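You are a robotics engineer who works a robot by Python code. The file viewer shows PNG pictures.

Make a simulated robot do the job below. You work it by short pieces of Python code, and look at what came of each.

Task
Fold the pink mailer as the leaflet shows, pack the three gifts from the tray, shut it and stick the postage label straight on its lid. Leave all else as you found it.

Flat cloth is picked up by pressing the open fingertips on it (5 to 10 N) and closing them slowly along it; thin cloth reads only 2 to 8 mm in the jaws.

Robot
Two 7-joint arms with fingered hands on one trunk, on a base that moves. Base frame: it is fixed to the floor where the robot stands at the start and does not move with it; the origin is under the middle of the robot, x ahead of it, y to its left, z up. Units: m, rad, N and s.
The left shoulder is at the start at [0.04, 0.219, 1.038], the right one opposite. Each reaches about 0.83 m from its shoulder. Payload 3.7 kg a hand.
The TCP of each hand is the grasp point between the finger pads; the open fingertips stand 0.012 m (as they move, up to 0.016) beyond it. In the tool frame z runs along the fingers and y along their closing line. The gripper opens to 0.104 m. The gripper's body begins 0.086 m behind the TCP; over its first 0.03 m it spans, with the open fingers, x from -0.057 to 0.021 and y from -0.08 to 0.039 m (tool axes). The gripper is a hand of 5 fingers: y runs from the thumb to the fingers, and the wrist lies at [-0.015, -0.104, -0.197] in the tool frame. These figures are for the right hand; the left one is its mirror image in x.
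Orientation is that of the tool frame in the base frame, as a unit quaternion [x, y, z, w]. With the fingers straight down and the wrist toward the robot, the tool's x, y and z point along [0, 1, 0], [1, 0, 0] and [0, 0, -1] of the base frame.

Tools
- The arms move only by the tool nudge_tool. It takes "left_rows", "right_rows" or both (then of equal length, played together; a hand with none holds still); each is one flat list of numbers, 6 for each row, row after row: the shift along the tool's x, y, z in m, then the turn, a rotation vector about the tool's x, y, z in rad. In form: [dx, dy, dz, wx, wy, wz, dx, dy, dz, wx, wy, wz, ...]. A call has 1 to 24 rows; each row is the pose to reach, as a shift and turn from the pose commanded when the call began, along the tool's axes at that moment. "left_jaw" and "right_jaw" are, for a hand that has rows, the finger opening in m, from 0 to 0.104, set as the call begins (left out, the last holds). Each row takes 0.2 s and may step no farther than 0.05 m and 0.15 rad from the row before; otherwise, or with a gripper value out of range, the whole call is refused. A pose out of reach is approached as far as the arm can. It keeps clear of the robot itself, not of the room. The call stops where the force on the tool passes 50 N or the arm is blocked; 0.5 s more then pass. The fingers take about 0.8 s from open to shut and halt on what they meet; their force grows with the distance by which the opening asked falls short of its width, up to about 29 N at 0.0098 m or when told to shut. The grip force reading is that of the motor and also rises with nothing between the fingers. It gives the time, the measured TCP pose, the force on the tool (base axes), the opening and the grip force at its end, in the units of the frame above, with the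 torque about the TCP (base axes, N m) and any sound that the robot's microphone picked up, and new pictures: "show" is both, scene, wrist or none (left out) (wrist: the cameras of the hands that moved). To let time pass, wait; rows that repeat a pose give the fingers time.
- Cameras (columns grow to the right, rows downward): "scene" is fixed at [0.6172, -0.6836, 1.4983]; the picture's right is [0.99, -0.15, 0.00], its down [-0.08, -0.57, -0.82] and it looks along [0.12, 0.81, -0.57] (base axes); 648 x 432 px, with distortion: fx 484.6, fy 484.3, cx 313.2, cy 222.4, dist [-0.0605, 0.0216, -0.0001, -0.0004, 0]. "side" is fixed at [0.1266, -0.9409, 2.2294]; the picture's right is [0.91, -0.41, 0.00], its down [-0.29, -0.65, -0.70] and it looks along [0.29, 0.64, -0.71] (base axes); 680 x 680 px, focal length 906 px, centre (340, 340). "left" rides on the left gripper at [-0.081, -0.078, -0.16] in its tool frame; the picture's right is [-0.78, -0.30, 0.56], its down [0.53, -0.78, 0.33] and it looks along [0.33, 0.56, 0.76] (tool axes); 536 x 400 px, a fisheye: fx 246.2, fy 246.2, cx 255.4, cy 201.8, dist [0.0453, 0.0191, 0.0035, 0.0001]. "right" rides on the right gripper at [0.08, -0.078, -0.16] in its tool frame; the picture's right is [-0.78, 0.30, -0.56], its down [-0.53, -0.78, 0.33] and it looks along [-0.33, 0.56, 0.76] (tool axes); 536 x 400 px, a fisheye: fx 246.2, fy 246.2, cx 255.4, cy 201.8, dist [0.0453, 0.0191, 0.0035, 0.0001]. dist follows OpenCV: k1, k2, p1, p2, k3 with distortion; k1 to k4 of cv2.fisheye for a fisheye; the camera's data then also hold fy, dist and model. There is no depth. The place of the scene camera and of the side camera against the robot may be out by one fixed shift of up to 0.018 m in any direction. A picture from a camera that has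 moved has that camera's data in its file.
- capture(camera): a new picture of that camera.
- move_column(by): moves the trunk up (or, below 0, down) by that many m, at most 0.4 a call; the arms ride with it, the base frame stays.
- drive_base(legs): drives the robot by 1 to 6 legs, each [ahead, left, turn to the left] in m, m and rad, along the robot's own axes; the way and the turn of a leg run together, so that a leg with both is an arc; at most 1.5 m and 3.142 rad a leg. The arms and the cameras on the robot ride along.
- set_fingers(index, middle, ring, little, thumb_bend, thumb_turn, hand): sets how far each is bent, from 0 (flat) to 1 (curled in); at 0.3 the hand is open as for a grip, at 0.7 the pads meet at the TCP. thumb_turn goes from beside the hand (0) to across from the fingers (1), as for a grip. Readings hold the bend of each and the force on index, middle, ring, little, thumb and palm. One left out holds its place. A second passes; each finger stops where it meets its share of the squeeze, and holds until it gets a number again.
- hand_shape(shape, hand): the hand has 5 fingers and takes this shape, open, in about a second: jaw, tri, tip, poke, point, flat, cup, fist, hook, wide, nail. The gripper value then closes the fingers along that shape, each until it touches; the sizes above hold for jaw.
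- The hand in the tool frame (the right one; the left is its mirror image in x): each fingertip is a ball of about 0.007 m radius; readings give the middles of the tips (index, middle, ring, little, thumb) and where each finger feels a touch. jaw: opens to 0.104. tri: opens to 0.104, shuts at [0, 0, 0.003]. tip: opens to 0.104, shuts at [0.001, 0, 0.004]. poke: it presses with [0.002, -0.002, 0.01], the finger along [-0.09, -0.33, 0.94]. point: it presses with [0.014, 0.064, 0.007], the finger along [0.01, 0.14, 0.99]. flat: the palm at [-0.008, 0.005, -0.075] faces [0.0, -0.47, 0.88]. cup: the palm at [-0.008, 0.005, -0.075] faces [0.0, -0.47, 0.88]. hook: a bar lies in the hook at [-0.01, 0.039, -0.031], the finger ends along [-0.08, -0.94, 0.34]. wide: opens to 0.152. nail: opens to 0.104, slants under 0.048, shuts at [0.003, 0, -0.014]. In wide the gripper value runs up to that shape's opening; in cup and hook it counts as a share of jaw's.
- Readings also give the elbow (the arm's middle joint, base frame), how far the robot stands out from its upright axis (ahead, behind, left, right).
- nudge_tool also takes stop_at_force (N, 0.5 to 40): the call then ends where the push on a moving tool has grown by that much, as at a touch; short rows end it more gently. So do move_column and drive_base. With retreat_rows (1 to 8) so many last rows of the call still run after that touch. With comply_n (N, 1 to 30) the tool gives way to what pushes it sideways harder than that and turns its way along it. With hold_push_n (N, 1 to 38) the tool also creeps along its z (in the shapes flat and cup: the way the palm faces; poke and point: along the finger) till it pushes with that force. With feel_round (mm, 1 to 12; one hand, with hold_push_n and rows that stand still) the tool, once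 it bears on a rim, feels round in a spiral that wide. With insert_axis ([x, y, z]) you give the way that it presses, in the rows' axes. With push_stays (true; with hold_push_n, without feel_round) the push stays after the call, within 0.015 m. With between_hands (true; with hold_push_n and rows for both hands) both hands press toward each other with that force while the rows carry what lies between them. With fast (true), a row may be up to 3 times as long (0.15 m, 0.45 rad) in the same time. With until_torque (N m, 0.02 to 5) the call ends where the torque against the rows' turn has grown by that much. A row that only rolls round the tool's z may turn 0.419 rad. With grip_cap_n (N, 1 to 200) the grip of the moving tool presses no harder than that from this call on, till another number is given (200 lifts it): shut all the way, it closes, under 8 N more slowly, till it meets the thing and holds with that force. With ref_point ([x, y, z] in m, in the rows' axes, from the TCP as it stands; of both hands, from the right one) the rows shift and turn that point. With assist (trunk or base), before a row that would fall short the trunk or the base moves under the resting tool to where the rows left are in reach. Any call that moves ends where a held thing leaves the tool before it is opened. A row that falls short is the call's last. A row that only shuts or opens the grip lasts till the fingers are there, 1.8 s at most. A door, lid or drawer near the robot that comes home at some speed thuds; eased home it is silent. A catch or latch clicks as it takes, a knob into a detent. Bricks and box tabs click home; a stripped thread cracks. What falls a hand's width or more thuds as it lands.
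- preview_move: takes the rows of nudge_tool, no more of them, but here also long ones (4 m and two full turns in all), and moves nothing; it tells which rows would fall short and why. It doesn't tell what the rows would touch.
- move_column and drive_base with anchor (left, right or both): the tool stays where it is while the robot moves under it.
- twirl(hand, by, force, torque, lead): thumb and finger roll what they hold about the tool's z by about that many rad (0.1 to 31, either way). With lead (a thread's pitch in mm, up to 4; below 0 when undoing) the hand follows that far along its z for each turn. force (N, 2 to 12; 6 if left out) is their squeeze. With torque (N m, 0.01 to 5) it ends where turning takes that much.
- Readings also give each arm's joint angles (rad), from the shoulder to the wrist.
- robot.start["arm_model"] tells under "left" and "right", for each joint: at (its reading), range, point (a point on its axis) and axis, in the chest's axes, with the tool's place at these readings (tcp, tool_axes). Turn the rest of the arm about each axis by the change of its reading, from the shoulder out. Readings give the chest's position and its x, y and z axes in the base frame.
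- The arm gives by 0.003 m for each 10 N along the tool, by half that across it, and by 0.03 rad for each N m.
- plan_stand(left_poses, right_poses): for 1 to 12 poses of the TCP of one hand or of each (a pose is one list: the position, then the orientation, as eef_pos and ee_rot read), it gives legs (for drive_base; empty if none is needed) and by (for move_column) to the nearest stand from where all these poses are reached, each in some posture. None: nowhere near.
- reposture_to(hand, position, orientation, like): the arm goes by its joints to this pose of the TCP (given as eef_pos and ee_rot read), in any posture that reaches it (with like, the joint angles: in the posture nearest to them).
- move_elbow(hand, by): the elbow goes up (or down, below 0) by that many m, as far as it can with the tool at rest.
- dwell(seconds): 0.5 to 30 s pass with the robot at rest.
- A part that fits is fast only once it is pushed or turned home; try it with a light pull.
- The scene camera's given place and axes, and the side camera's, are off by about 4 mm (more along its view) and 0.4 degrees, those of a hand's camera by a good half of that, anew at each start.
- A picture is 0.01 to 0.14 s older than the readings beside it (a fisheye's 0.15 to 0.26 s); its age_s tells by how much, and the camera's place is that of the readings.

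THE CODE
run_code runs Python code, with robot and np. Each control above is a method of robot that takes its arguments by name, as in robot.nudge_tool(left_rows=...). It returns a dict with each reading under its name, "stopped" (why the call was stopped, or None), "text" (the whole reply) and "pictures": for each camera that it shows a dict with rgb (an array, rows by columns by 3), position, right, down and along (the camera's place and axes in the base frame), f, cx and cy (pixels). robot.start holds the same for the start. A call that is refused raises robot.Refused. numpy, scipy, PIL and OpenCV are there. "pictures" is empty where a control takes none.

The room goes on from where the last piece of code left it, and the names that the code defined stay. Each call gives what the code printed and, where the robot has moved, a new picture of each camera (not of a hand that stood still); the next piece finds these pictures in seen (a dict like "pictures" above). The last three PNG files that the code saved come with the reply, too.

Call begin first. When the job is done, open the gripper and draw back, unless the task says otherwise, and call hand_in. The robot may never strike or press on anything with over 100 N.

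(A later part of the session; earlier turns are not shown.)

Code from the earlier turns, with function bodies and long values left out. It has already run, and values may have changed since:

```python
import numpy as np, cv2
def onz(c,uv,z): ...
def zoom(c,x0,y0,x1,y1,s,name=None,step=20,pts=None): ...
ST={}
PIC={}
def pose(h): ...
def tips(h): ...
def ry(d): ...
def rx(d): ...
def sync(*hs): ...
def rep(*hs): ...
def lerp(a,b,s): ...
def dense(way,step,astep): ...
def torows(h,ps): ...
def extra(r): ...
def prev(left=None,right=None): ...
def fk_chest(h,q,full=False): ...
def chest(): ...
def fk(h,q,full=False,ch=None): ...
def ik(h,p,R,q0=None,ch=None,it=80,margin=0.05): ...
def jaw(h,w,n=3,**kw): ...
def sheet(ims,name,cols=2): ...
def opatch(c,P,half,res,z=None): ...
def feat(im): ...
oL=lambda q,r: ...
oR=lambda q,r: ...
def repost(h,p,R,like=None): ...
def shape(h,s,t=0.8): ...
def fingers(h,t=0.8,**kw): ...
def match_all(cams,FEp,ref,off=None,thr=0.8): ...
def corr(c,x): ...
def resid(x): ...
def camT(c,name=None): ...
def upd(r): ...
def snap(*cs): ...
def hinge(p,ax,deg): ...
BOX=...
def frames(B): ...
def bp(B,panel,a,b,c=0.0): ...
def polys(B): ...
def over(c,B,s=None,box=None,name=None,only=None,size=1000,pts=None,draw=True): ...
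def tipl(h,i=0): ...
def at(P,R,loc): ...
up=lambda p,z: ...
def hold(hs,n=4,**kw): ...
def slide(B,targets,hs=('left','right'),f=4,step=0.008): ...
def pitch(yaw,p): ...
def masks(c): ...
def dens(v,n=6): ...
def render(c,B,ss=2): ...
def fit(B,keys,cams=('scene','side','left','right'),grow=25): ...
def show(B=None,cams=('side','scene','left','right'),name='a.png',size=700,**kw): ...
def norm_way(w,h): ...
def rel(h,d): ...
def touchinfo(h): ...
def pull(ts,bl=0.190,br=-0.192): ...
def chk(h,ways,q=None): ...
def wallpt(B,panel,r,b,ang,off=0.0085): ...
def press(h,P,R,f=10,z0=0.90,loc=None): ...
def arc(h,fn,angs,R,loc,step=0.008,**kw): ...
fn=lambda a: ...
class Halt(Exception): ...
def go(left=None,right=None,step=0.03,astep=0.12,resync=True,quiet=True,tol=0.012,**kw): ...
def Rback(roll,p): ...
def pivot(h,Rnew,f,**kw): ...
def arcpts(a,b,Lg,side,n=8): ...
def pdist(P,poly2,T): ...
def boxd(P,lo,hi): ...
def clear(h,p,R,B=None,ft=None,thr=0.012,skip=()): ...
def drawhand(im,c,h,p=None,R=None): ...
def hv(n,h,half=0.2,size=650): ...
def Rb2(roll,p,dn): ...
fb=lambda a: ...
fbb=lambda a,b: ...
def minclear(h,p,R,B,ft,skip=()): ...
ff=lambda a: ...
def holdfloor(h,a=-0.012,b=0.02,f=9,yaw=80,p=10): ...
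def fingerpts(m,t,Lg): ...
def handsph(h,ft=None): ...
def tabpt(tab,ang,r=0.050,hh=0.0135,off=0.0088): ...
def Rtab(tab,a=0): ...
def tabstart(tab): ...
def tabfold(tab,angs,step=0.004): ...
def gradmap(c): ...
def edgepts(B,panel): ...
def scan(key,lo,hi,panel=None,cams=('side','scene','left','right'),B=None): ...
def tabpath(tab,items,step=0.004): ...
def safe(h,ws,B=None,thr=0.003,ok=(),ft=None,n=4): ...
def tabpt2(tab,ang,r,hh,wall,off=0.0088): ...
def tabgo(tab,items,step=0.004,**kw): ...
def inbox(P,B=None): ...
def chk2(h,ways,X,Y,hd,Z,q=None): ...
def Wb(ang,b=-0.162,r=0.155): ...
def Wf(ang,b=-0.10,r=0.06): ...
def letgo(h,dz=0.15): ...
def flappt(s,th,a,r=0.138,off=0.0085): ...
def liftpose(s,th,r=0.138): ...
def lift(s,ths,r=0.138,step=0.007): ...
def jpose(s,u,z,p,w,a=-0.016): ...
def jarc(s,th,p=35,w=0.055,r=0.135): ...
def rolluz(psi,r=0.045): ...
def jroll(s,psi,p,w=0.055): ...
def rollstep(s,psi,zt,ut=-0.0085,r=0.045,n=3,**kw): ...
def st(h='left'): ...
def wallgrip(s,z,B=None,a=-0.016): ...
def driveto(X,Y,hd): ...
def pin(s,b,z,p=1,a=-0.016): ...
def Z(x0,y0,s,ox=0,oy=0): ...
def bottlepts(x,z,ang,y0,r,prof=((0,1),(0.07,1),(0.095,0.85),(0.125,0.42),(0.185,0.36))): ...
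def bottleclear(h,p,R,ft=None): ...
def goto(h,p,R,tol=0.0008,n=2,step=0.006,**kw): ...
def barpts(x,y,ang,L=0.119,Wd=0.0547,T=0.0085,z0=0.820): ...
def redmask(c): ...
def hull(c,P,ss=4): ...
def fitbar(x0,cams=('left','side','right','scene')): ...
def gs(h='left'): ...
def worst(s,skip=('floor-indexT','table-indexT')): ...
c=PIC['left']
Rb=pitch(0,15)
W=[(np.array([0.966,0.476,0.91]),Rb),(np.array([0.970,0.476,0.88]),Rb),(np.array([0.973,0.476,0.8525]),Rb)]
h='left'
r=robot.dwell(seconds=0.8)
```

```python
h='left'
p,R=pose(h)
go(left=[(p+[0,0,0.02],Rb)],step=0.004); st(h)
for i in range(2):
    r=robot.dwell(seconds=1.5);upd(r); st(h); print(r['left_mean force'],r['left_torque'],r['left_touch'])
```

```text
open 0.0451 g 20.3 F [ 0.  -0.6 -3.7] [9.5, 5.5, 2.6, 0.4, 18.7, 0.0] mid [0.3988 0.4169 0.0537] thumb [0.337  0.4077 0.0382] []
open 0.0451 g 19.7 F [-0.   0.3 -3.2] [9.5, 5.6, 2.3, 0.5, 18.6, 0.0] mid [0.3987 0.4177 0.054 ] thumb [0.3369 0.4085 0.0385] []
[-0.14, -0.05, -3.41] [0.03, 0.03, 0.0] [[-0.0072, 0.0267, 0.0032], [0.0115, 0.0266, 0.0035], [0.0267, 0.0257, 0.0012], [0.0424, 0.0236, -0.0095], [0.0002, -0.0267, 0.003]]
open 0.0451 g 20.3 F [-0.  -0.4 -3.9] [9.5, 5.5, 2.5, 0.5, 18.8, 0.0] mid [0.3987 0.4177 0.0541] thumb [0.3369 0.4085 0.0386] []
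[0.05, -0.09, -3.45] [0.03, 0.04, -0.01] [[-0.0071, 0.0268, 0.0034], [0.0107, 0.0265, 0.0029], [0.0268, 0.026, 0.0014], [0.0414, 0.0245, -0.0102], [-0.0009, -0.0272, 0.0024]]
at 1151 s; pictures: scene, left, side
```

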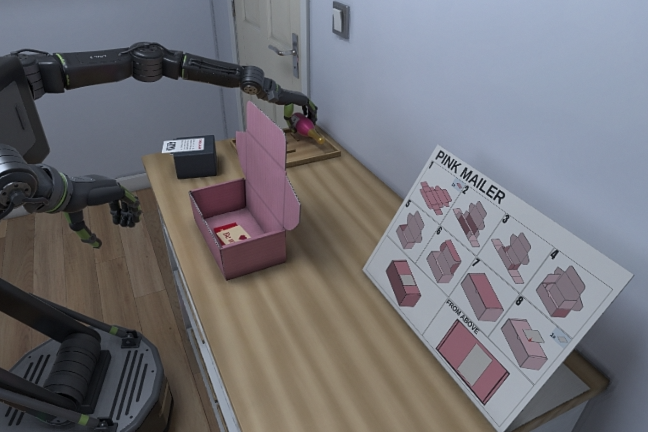

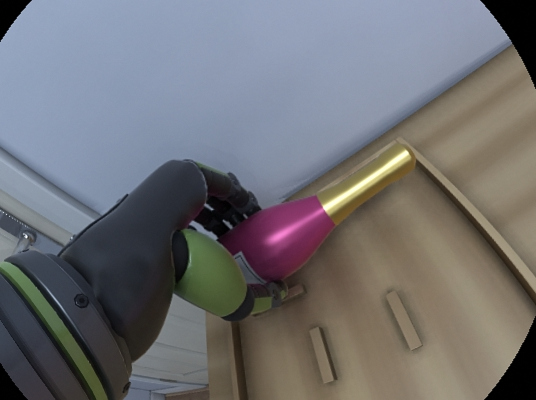

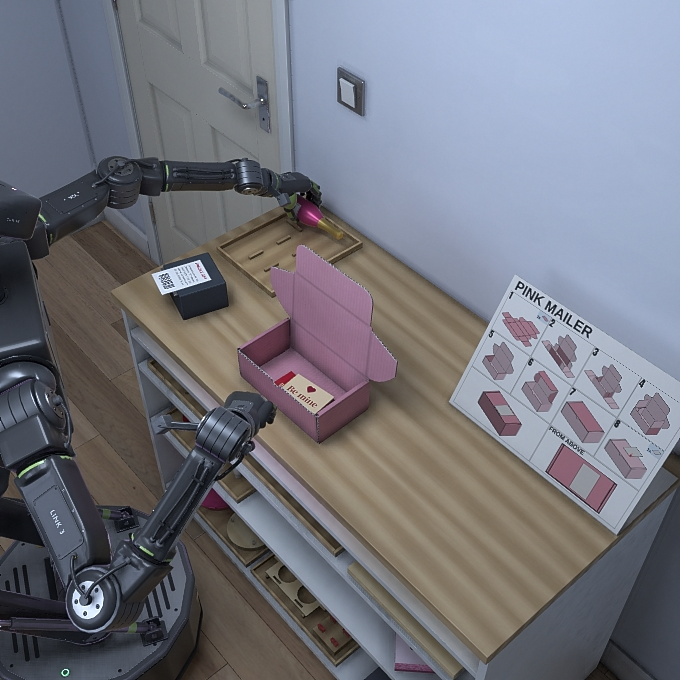

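```python
h='left'
W=[(np.array([0.94,0.47,0.89]),pitch(0,15)),(np.array([0.80,0.44,0.93]),pitch(0,10)),(np.array([0.73,0.41,0.955]),pitch(0,6)),(np.array([0.635,0.40,0.955]),pitch(0,4)),(np.array([0.606,0.33,0.955]),pitch(0,4)),(np.array([0.606,0.20,0.955]),pitch(0,8)),(np.array([0.610,0.095,0.955]),pitch(2,15))]
chk(h,W)
safe(h,W,BOX,thr=0.008)
for p in (15,20,25,30):
  for a in (0.015,0.02,0.025):
    w=(bp(BOX,'floor',a,0.037,0.037),pitch(2,p))
    print(p,a,clear(h,w[0],w[1],BOX,thr=0.015))
```

```text
left err 0.0001 q [ 1.58  0.8  -1.88  1.    0.99 -0.62  1.01] elbow [0.53 0.61 1.12] wrist [0.79 0.49 1.05]
left err 0.0000 q [ 1.76  1.06 -1.89  1.73  0.84 -1.04  1.29] elbow [0.49 0.69 1.15] wrist [0.66 0.46 1.11]
left err 0.0000 q [ 1.83  1.08 -1.86  1.96  0.93 -1.26  1.37] elbow [0.49 0.69 1.17] wrist [0.61 0.42 1.14]
left err 0.0000 q [ 1.87  1.13 -1.85  2.29  0.94 -1.45  1.57] elbow [0.47 0.7  1.17] wrist [0.52 0.41 1.14]
left err 0.0000 q [ 1.85  0.86 -1.82  2.28  0.98 -1.57  1.8 ] elbow [0.52 0.63 1.18] wrist [0.49 0.34 1.14]
left err 0.0001 q [ 1.8   0.4  -1.79  1.99  0.97 -1.66  1.95] elbow [0.55 0.49 1.19] wrist [0.47 0.22 1.14]
left err 0.0001 q [ 1.76  0.05 -1.81  1.63  0.91 -1.7   1.98] elbow [0.53 0.38 1.18] wrist [0.46 0.1  1.12]
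15 0.015 front-thumb 7, back-middle 1, back-ring 4, back-index 7, lid-middle 4, lid-ring 8, lid-index 11
15 0.02 front-thumb 12, back-middle -4, back-ring -1, back-index 2, back-little 14, lid-middle -1, lid-ring 3, lid-index 6, lid-little 15
15 0.025 back-middle -9, back-ring -6, back-index -3, back-little 9, lid-middle -5, lid-ring -2, lid-index 1, lid-little 10
20 0.015 floor-thumbT 14, front-thumb 1, back-middle 3, back-ring 7, back-index 10, lid-middle 7, lid-ring 11, lid-index 14
20 0.02 floor-thumbT 14, front-thumb 5, back-middle -2, back-ring 2, back-index 5, lid-middle 2, lid-ring 7, lid-index 9
20 0.025 floor-thumbT 14, front-thumb 10, back-middle -7, back-ring -3, back-index -0, back-little 12, lid-middle -3, lid-ring 2, lid-index 4, lid-little 13
25 0.015 floor-thumbT 12, front-thumb -5, back-middle 6, back-ring 11, back-index 13, lid-middle 10, lid-ring 12, table-thumbT 14
25 0.02 floor-thumbT 12, front-thumb -0, back-middle 1, back-ring 6, back-index 8, lid-middle 7, lid-ring 8, lid-index 11, table-thumbT 14
25 0.025 floor-thumbT 12, front-thumb 5, back-middle -4, back-ring 1, back-index 3, lid-middle 2, lid-ring 3, lid-index 7, table-thumbT 14
30 0.015 floor-thumbT 9, front-thumb -9, back-middle 10, back-ring 14, lid-middle 12, lid-ring 15, table-thumbT 12
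30 0.02 floor-thumbT 9, front-thumb -6, back-middle 5, back-ring 9, back-index 11, lid-middle 7, lid-ring 10, lid-index 13, table-thumbT 12
30 0.025 floor-thumbT 9, front-thumb -2, front-palm 14, back-middle -0, back-ring 4, back-index 6, lid-middle 3, lid-ring 5, lid-index 8, table-thumbT 12
at 1151 s; pictures: scene, side
```

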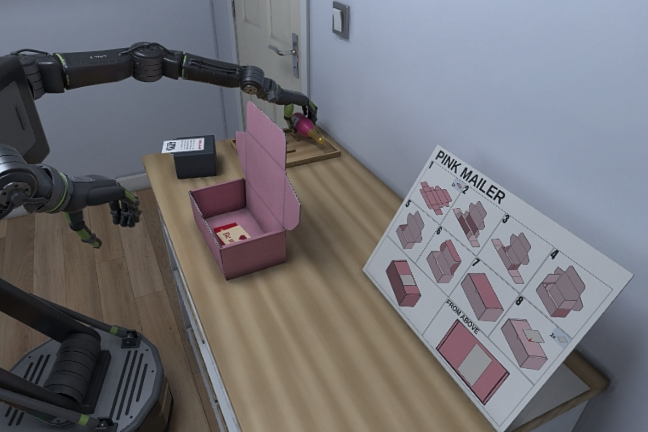

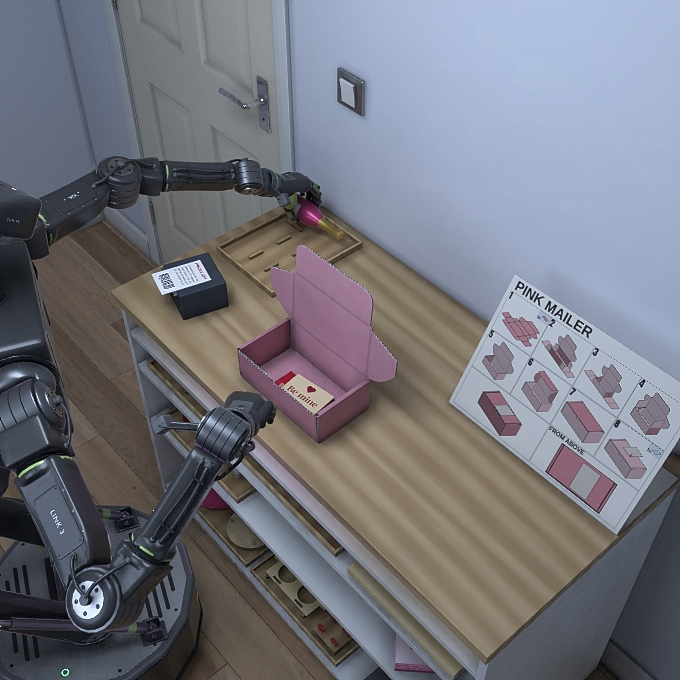

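```python
h='left'
go(left=W[:2],step=0.011,astep=0.03); st(h)
assert ST['left_opening']>0.04 and ST['left_grasp_force']>15
go(left=W[2:3],step=0.011,astep=0.03); st(h); print(pose(h)[0])
```

```text
open 0.0442 g 20.2 F [-0.3 -0.2 -3.5] [10.1, 5.6, 2.4, 0.4, 19.0, 0.0] mid [0.2248 0.3837 0.109 ] thumb [0.1618 0.3744 0.099 ] []
open 0.0436 g 19.6 F [-0.4  0.5 -2.9] [9.7, 6.5, 3.1, 0.5, 20.0, 0.0] mid [0.1544 0.3572 0.1324] thumb [0.0928 0.3483 0.1265] []
[0.7296 0.4097 0.9543]
at 1157 s; pictures: scene, left, side
```

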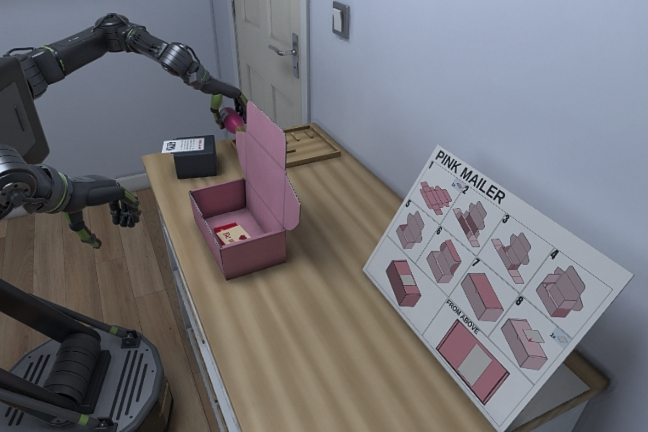

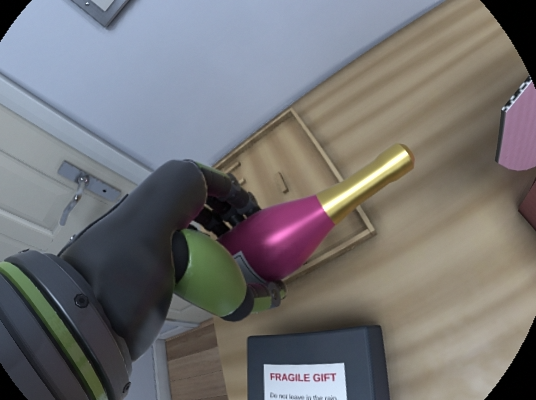

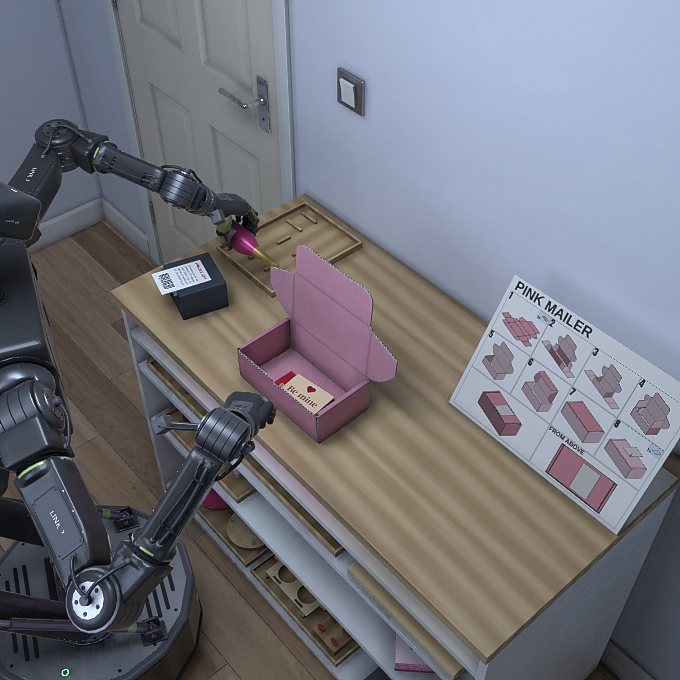

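```python
h='left'
r=robot.dwell(seconds=0.6);upd(r); st(h); print(r['left_fingertips']);print(r['left_touch']);print(r['left_bend'],r['left_torque'])
```

```text
open 0.0436 g 20.6 F [ 0.5 -0.2 -3.1] [9.7, 6.6, 3.2, 0.5, 19.9, 0.0] mid [0.1547 0.3574 0.1323] thumb [0.0931 0.3485 0.1264] []
[[-0.0065, 0.0315, 0.0031], [0.0106, 0.0307, 0.0041], [0.0275, 0.031, -0.0007], [0.041, 0.0288, -0.0119], [0.0, -0.0309, 0.0036]]
[[-0.0055, 0.0266, 0.0029], [0.0111, 0.0264, 0.0026], [0.0272, 0.0261, 0.0011], [0.0417, 0.0246, -0.0101], [-0.0004, -0.0272, 0.0026]]
[0.51, 0.51, 0.52, 0.55, 0.55, 1.0] [0.01, -0.01, -0.01]
at 1158 s; pictures: scene, side
```

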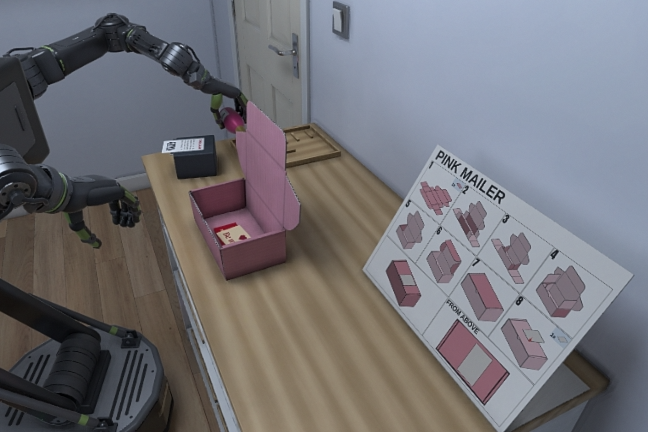

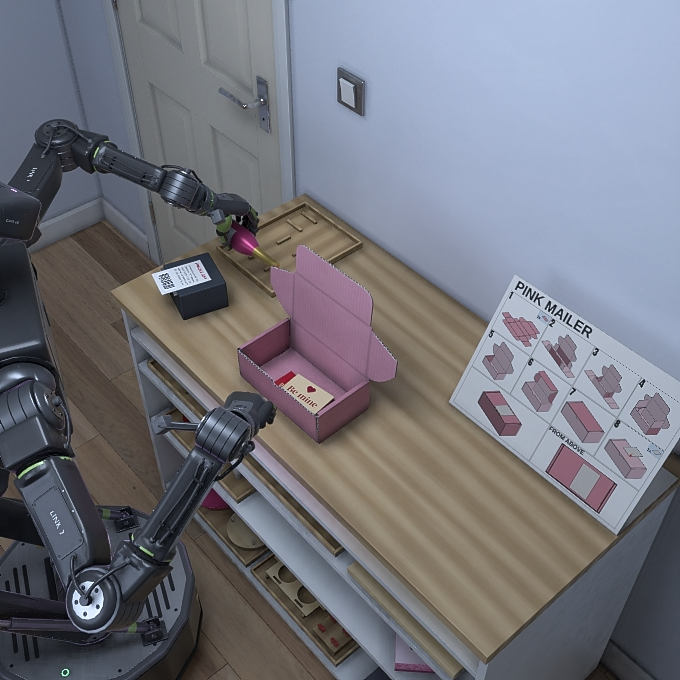

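```python
h='left'
for w in (W[3:4],W[4:5],W[5:6],W[6:7]):
    go(left=w,step=0.011,astep=0.03); st(h); print(ST['left_fingertips'][4],ST['left_touch'])
    assert ST['left_opening']>0.04 and ST['left_grasp_force']>15
print(pose(h)[0])
```

```text
open 0.0435 g 20.2 F [-1.1 -0.1 -3.7] [9.9, 6.7, 2.9, 0.4, 20.2, 0.0] mid [0.0611 0.3497 0.1313] thumb [-0.0007  0.3415  0.1275] []
[0.0, -0.0309, 0.0036] [[-0.0057, 0.0272, 0.0033], [0.0109, 0.027, 0.0033], [0.027, 0.0259, 0.0], None, [-0.0002, -0.0259, 0.003]]
open 0.0435 g 20.4 F [-0.1 -1.  -3.2] [10.1, 6.6, 2.9, 0.3, 20.3, 0.0] mid [0.0282 0.282  0.1322] thumb [-0.0337  0.2737  0.1284] []
[0.0, -0.0309, 0.0036] [[-0.0058, 0.0277, 0.0033], [0.0111, 0.0271, 0.0028], [0.0273, 0.0267, 0.0001], None, [0.0003, -0.0254, 0.0033]]
open 0.0437 g 19.9 F [-0.5 -0.6 -3.2] [10.5, 6.8, 2.0, 0.1, 19.9, 0.0] mid [0.0222 0.1515 0.1331] thumb [-0.0398  0.1417  0.1256] []
[-0.0012, -0.0314, 0.0028] [[-0.0072, 0.027, 0.0022], [0.0095, 0.0262, 0.0025], [0.0273, 0.0259, -0.0002], None, [-0.0016, -0.0269, 0.0026]]
open 0.0438 g 20.2 F [-0.3 -0.3 -4.3] [10.4, 6.8, 2.2, 0.3, 20.5, 0.1] mid [0.0231 0.0444 0.1357] thumb [-0.0371  0.0346  0.1211] []
[-0.0001, -0.0304, 0.0026] [[-0.0061, 0.0268, 0.0034], [0.0101, 0.0264, 0.0028], [0.027, 0.0261, -0.0002], None, [0.0001, -0.0272, 0.0037]]
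[0.6092 0.0925 0.9525]
at 1168 s; pictures: scene, left, side
```

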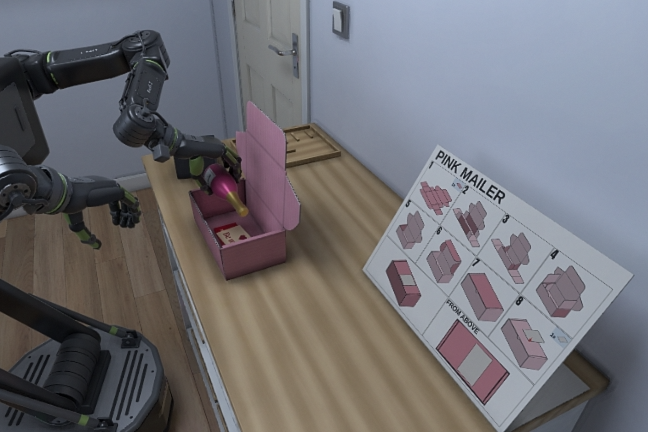

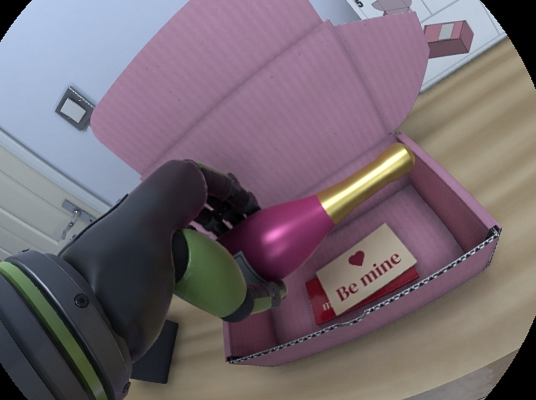

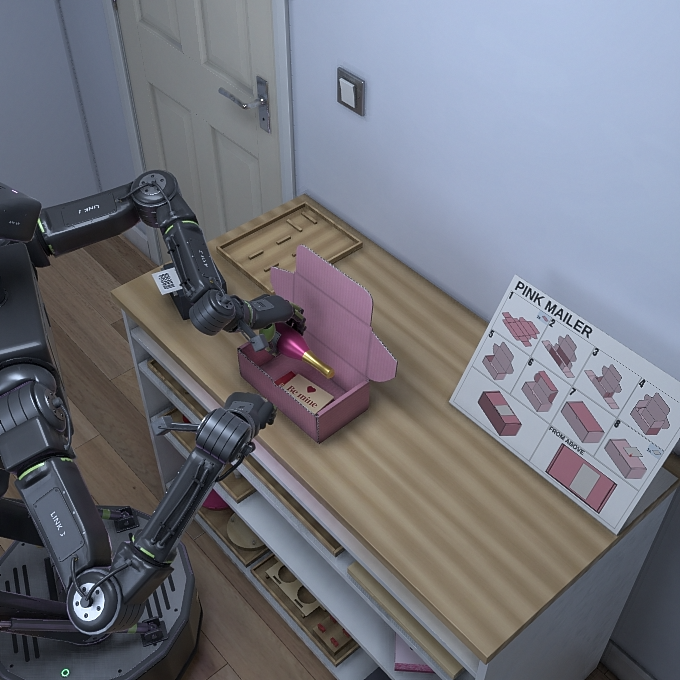

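```python
h='left'
R=pitch(2,17)
WS=[(bp(BOX,'floor',a,0.037,z),R) for a,z in [(0.004,0.125),(0.011,0.09),(0.014,0.055),(0.014,0.025)]]
for w in WS: print(clear(h,w[0],w[1],BOX,thr=0.012))
go(left=WS[:1],step=0.006,astep=0.02); goto(h,*WS[0])
go(left=WS[1:3],step=0.005,stop_at_force=2.5); st(h); print(inbox(pose(h)[0]))
```

```text
lid-middle 9
back-middle 3, back-ring 8, back-index 9, lid-middle 3, lid-ring 8, lid-index 9
floor-thumbT 5, front-thumb 1, back-middle 2, back-ring 6, back-index 8, lid-middle 7, table-thumbT 7
at [0.6212 0.0942 0.9439] F [-0.4  0.2 -3.7] [10.5, 6.8, 2.4, 0.0, 20.6, 0.0]
open 0.0438 g 20.2 F [ 0.7 -0.7 -3.4] [10.3, 6.9, 2.8, 0.0, 20.9, 0.1] mid [0.0445 0.047  0.0587] thumb [-0.0154  0.0339  0.0425] []
[0.0139 0.0354 0.0537]
at 1173 s; pictures: scene, left, side
```

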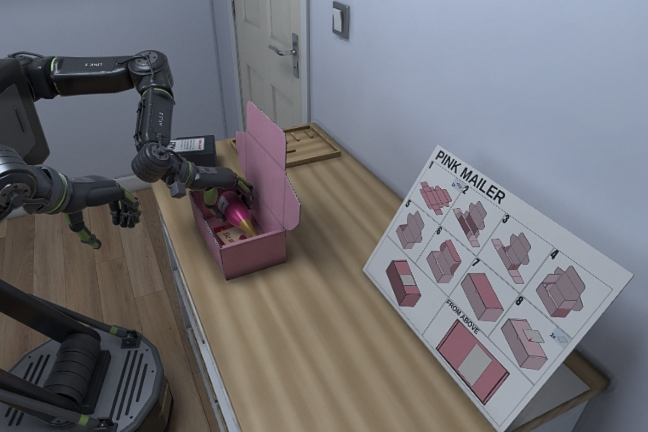

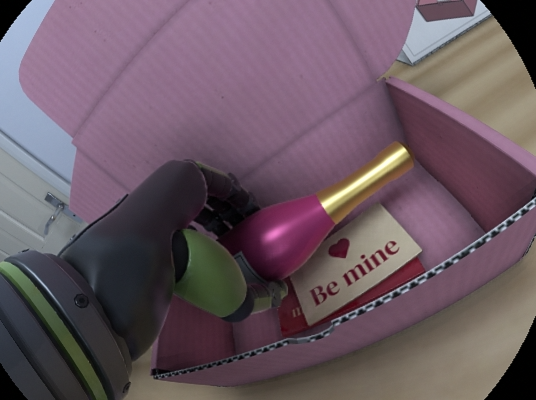

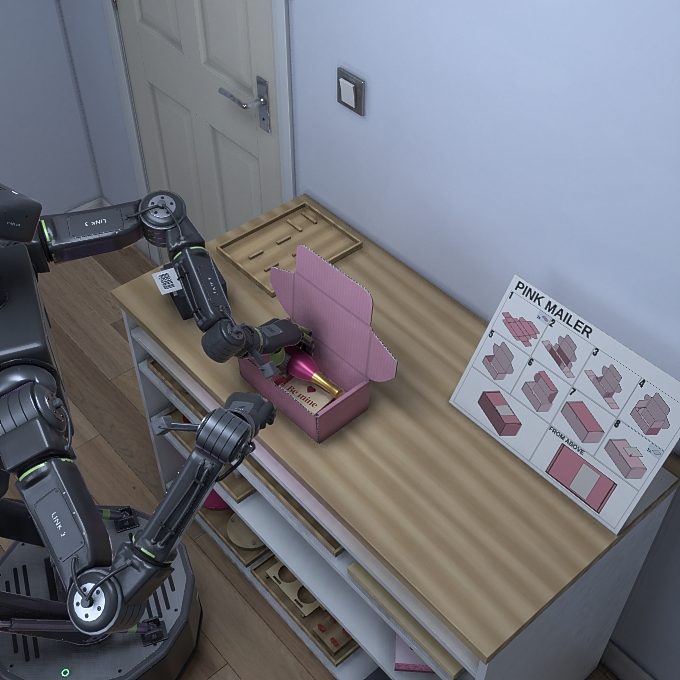

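```python
h='left'
w=(bp(BOX,'floor',0.016,0.037,0.030),R)
go(left=[w],step=0.002,stop_at_force=2.5); st(h); print(inbox(pose(h)[0]))
r=robot.dwell(seconds=0.6);upd(r);print(r['left_mean force'],r['left_torque'])
snap('scene')
zoom(PIC['scene'],170,150,310,290,6,name='a.png');None
```

```text
NOTE: stopped in row 11 (left hand): the force on the tool changed by as much as was asked; the commanded pose now lies on the row's line, as far along as the tool got
open 0.0439 g 20.1 F [ 0.  -2.  -2.7] [10.4, 6.7, 2.9, 0.0, 20.7, 0.0] mid [0.0461 0.0495 0.0435] thumb [-0.0138  0.0365  0.0272] []
[0.0155 0.0379 0.0385]
[0.16, 0.2, -1.94] [0.03, 0.0, 0.0]
at 1176 s; pictures: scene, left, side, a.png
```

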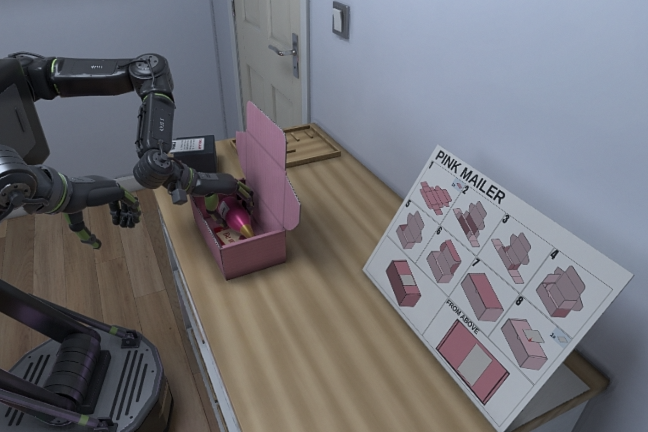

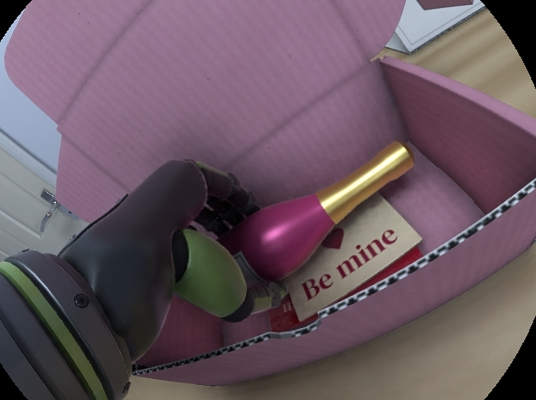

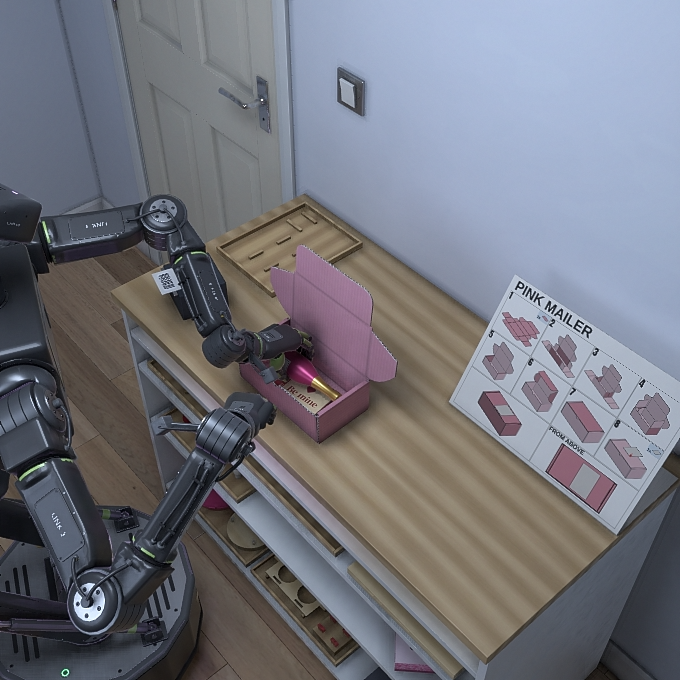

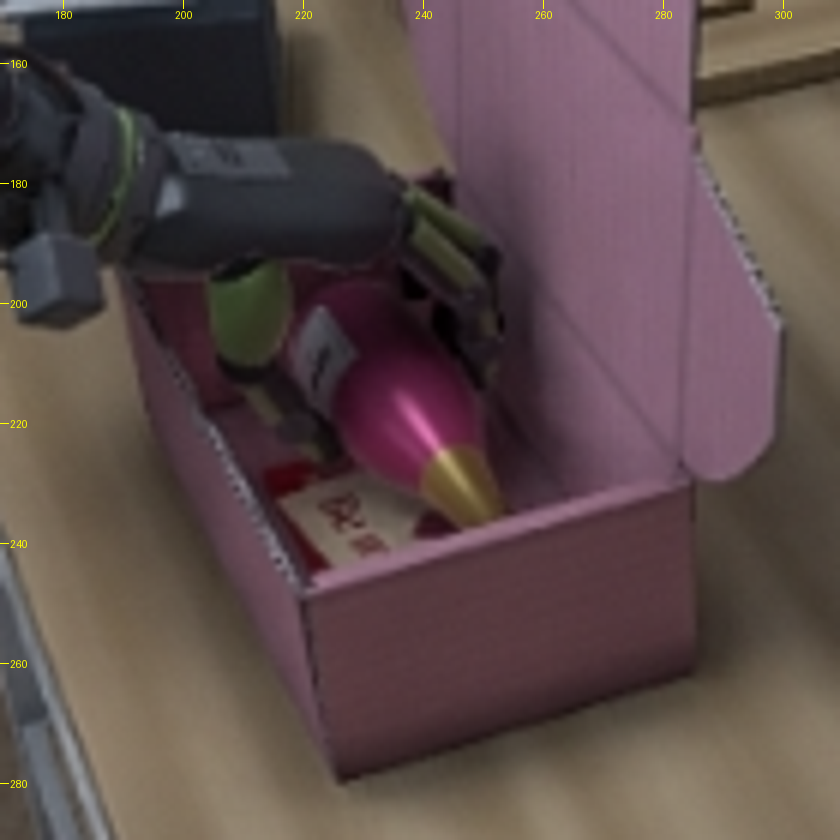

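```python
h='left'
p,R=pose(h)
go(left=[(p+[0.001,0,-0.001],R)],step=0.001)
r=robot.dwell(seconds=0.5);upd(r);print(r['left_mean force'])
r=jaw(h,0.056,n=4,grip_cap_n=200); st(h); extra(r)
r=robot.dwell(seconds=0.8);upd(r); st(h)
snap('scene')
zoom(PIC['scene'],170,150,310,290,6,name='a.png');None
```

```text
[-1.45, 1.1, 1.91]
open 0.0572 g 0.2 F [ 0.3 -0.9  0.5] [0.1, 0.2, 0.1, 0.0, 0.1, 0.0] mid [0.0502 0.0473 0.0445] thumb [-0.0177  0.0361  0.0242] []
open 0.0572 g 0.0 F [ 1.  -0.1  1. ] [0.2, 0.2, 0.0, 0.1, 0.0, 0.1] mid [0.0501 0.0473 0.0445] thumb [-0.0179  0.036   0.0242] []
at 1180 s; pictures: scene, left, side, a.png
```

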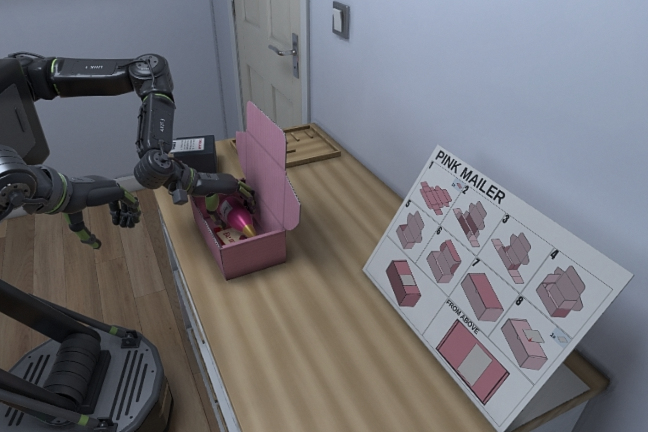

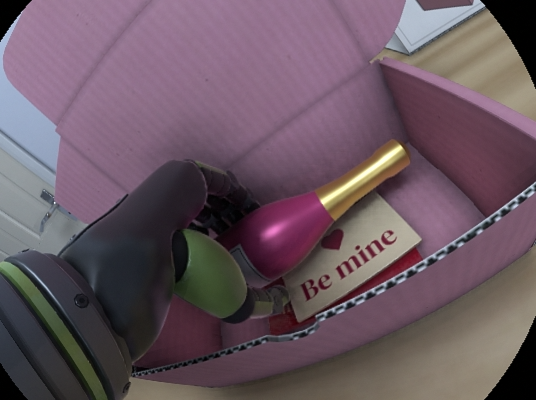

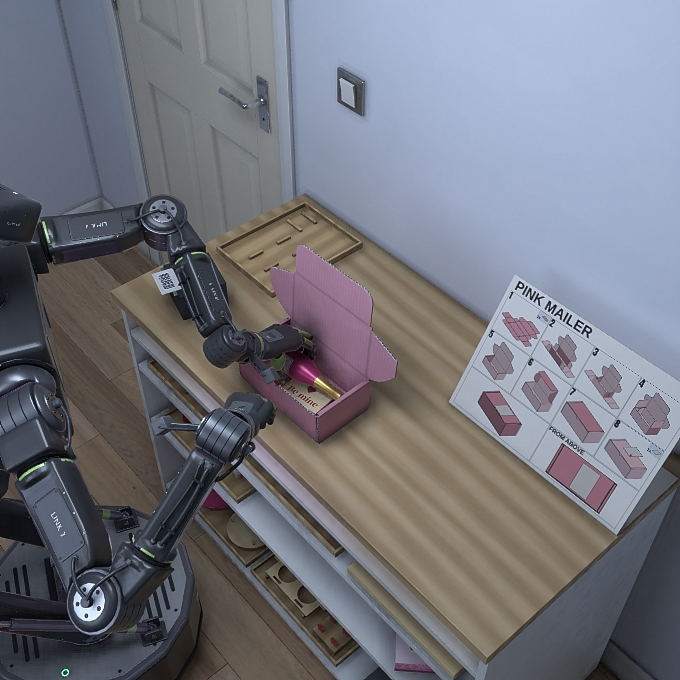

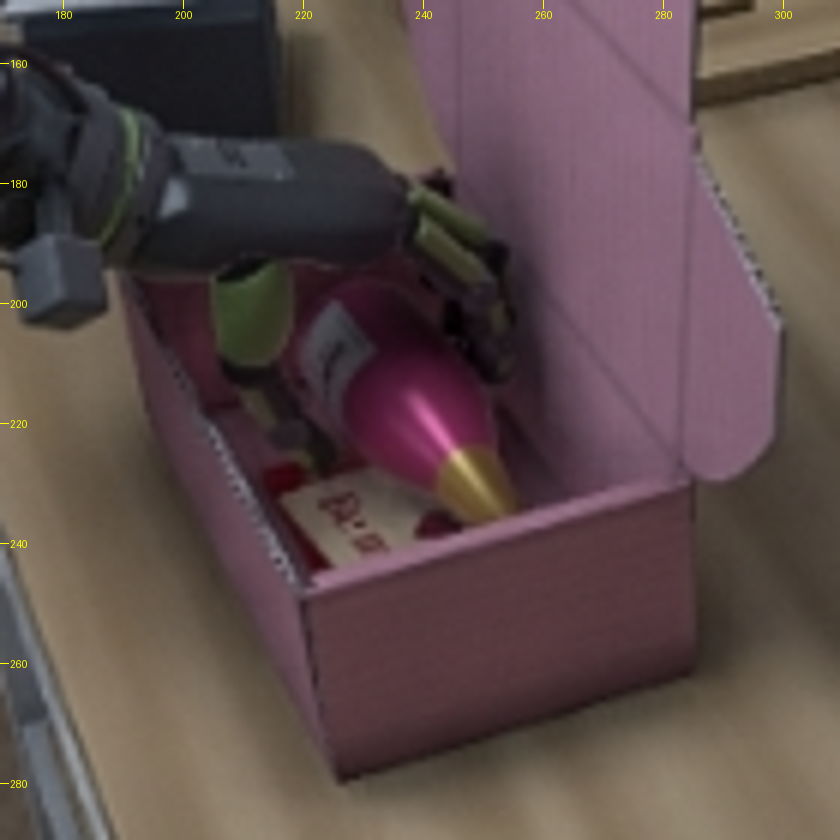

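```python
h='left'
p,R=pose(h)
r=go(left=[(p+[-0.002,0,0.028],R)],step=0.002); st(h); extra(r)
snap('scene')
zoom(PIC['scene'],170,150,310,290,6,name='a.png');None
```

```text
open 0.0559 g 0.1 F [-1.1  1.1 -0.1] [0.0, 0.1, 0.0, 0.1, 0.0, 0.0] mid [0.0488 0.0469 0.0711] thumb [-0.0184  0.0371  0.052 ] []
at 1184 s; pictures: scene, left, side, a.png
```

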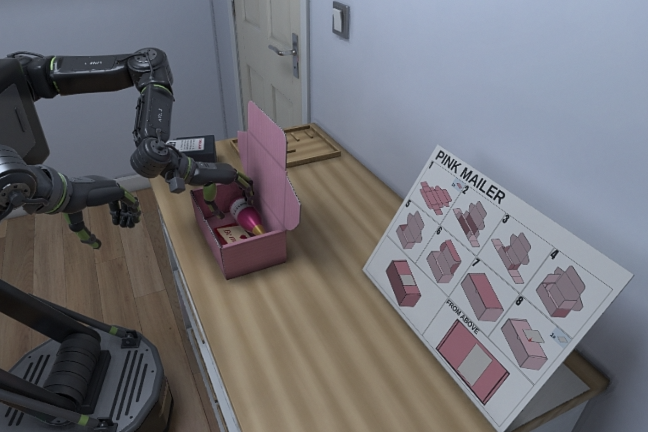

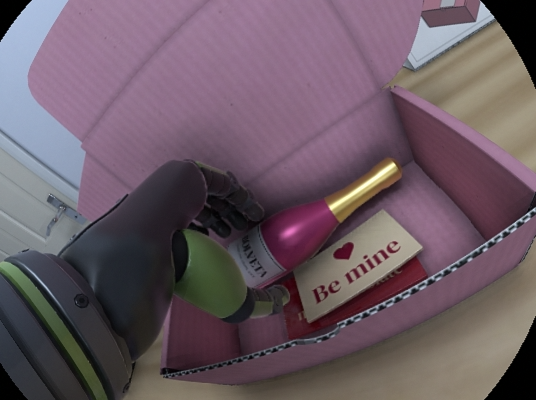

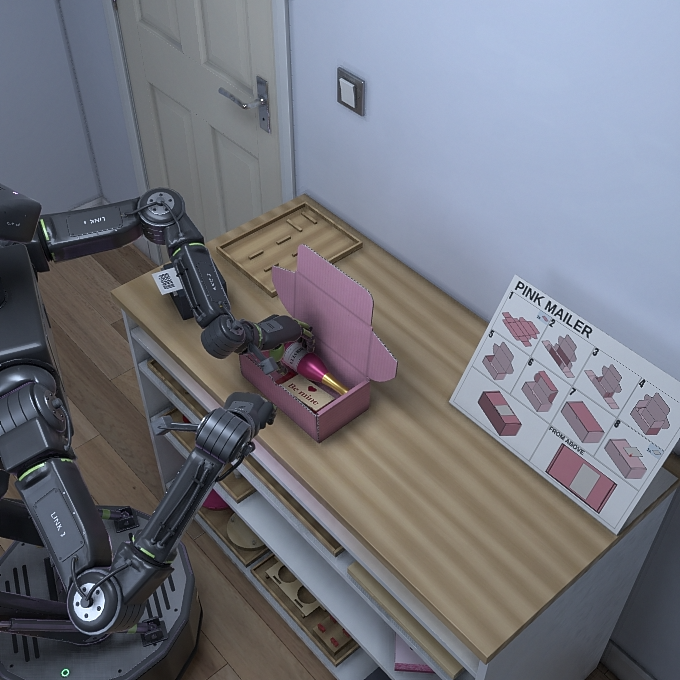

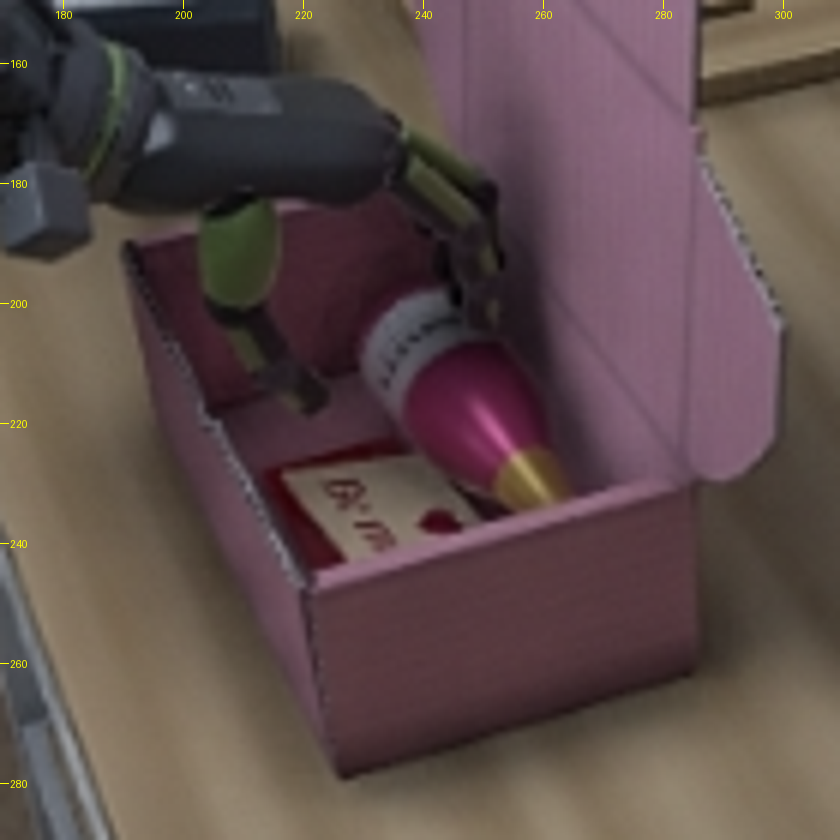

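```python
h='left'
p,R=pose(h)
go(left=[(p+[-0.012,0,0.04],R),(np.array([0.59,0.10,0.99]),pitch(2,12))],step=0.012)
go(left=[(np.array([0.55,0.17,1.03]),pitch(-5,10))],step=0.02)
snap('scene','side','left','right')
B=dict(BOX)
fit(B,['x','y','yaw','lid'],cams=('scene','side','left'),grow=10)
BOX.update(B)
show(B,cams=('side','scene','left'))
im=zoom(PIC['scene'],355,135,645,432,4,name='b.png')
```

```text
{'x': 0.6227, 'y': 0.0592, 'yaw': 1.2104, 'lid': -1.6229} 6689 -> 5398
at 1187 s; pictures: scene, left, side, a.png, b.png
```

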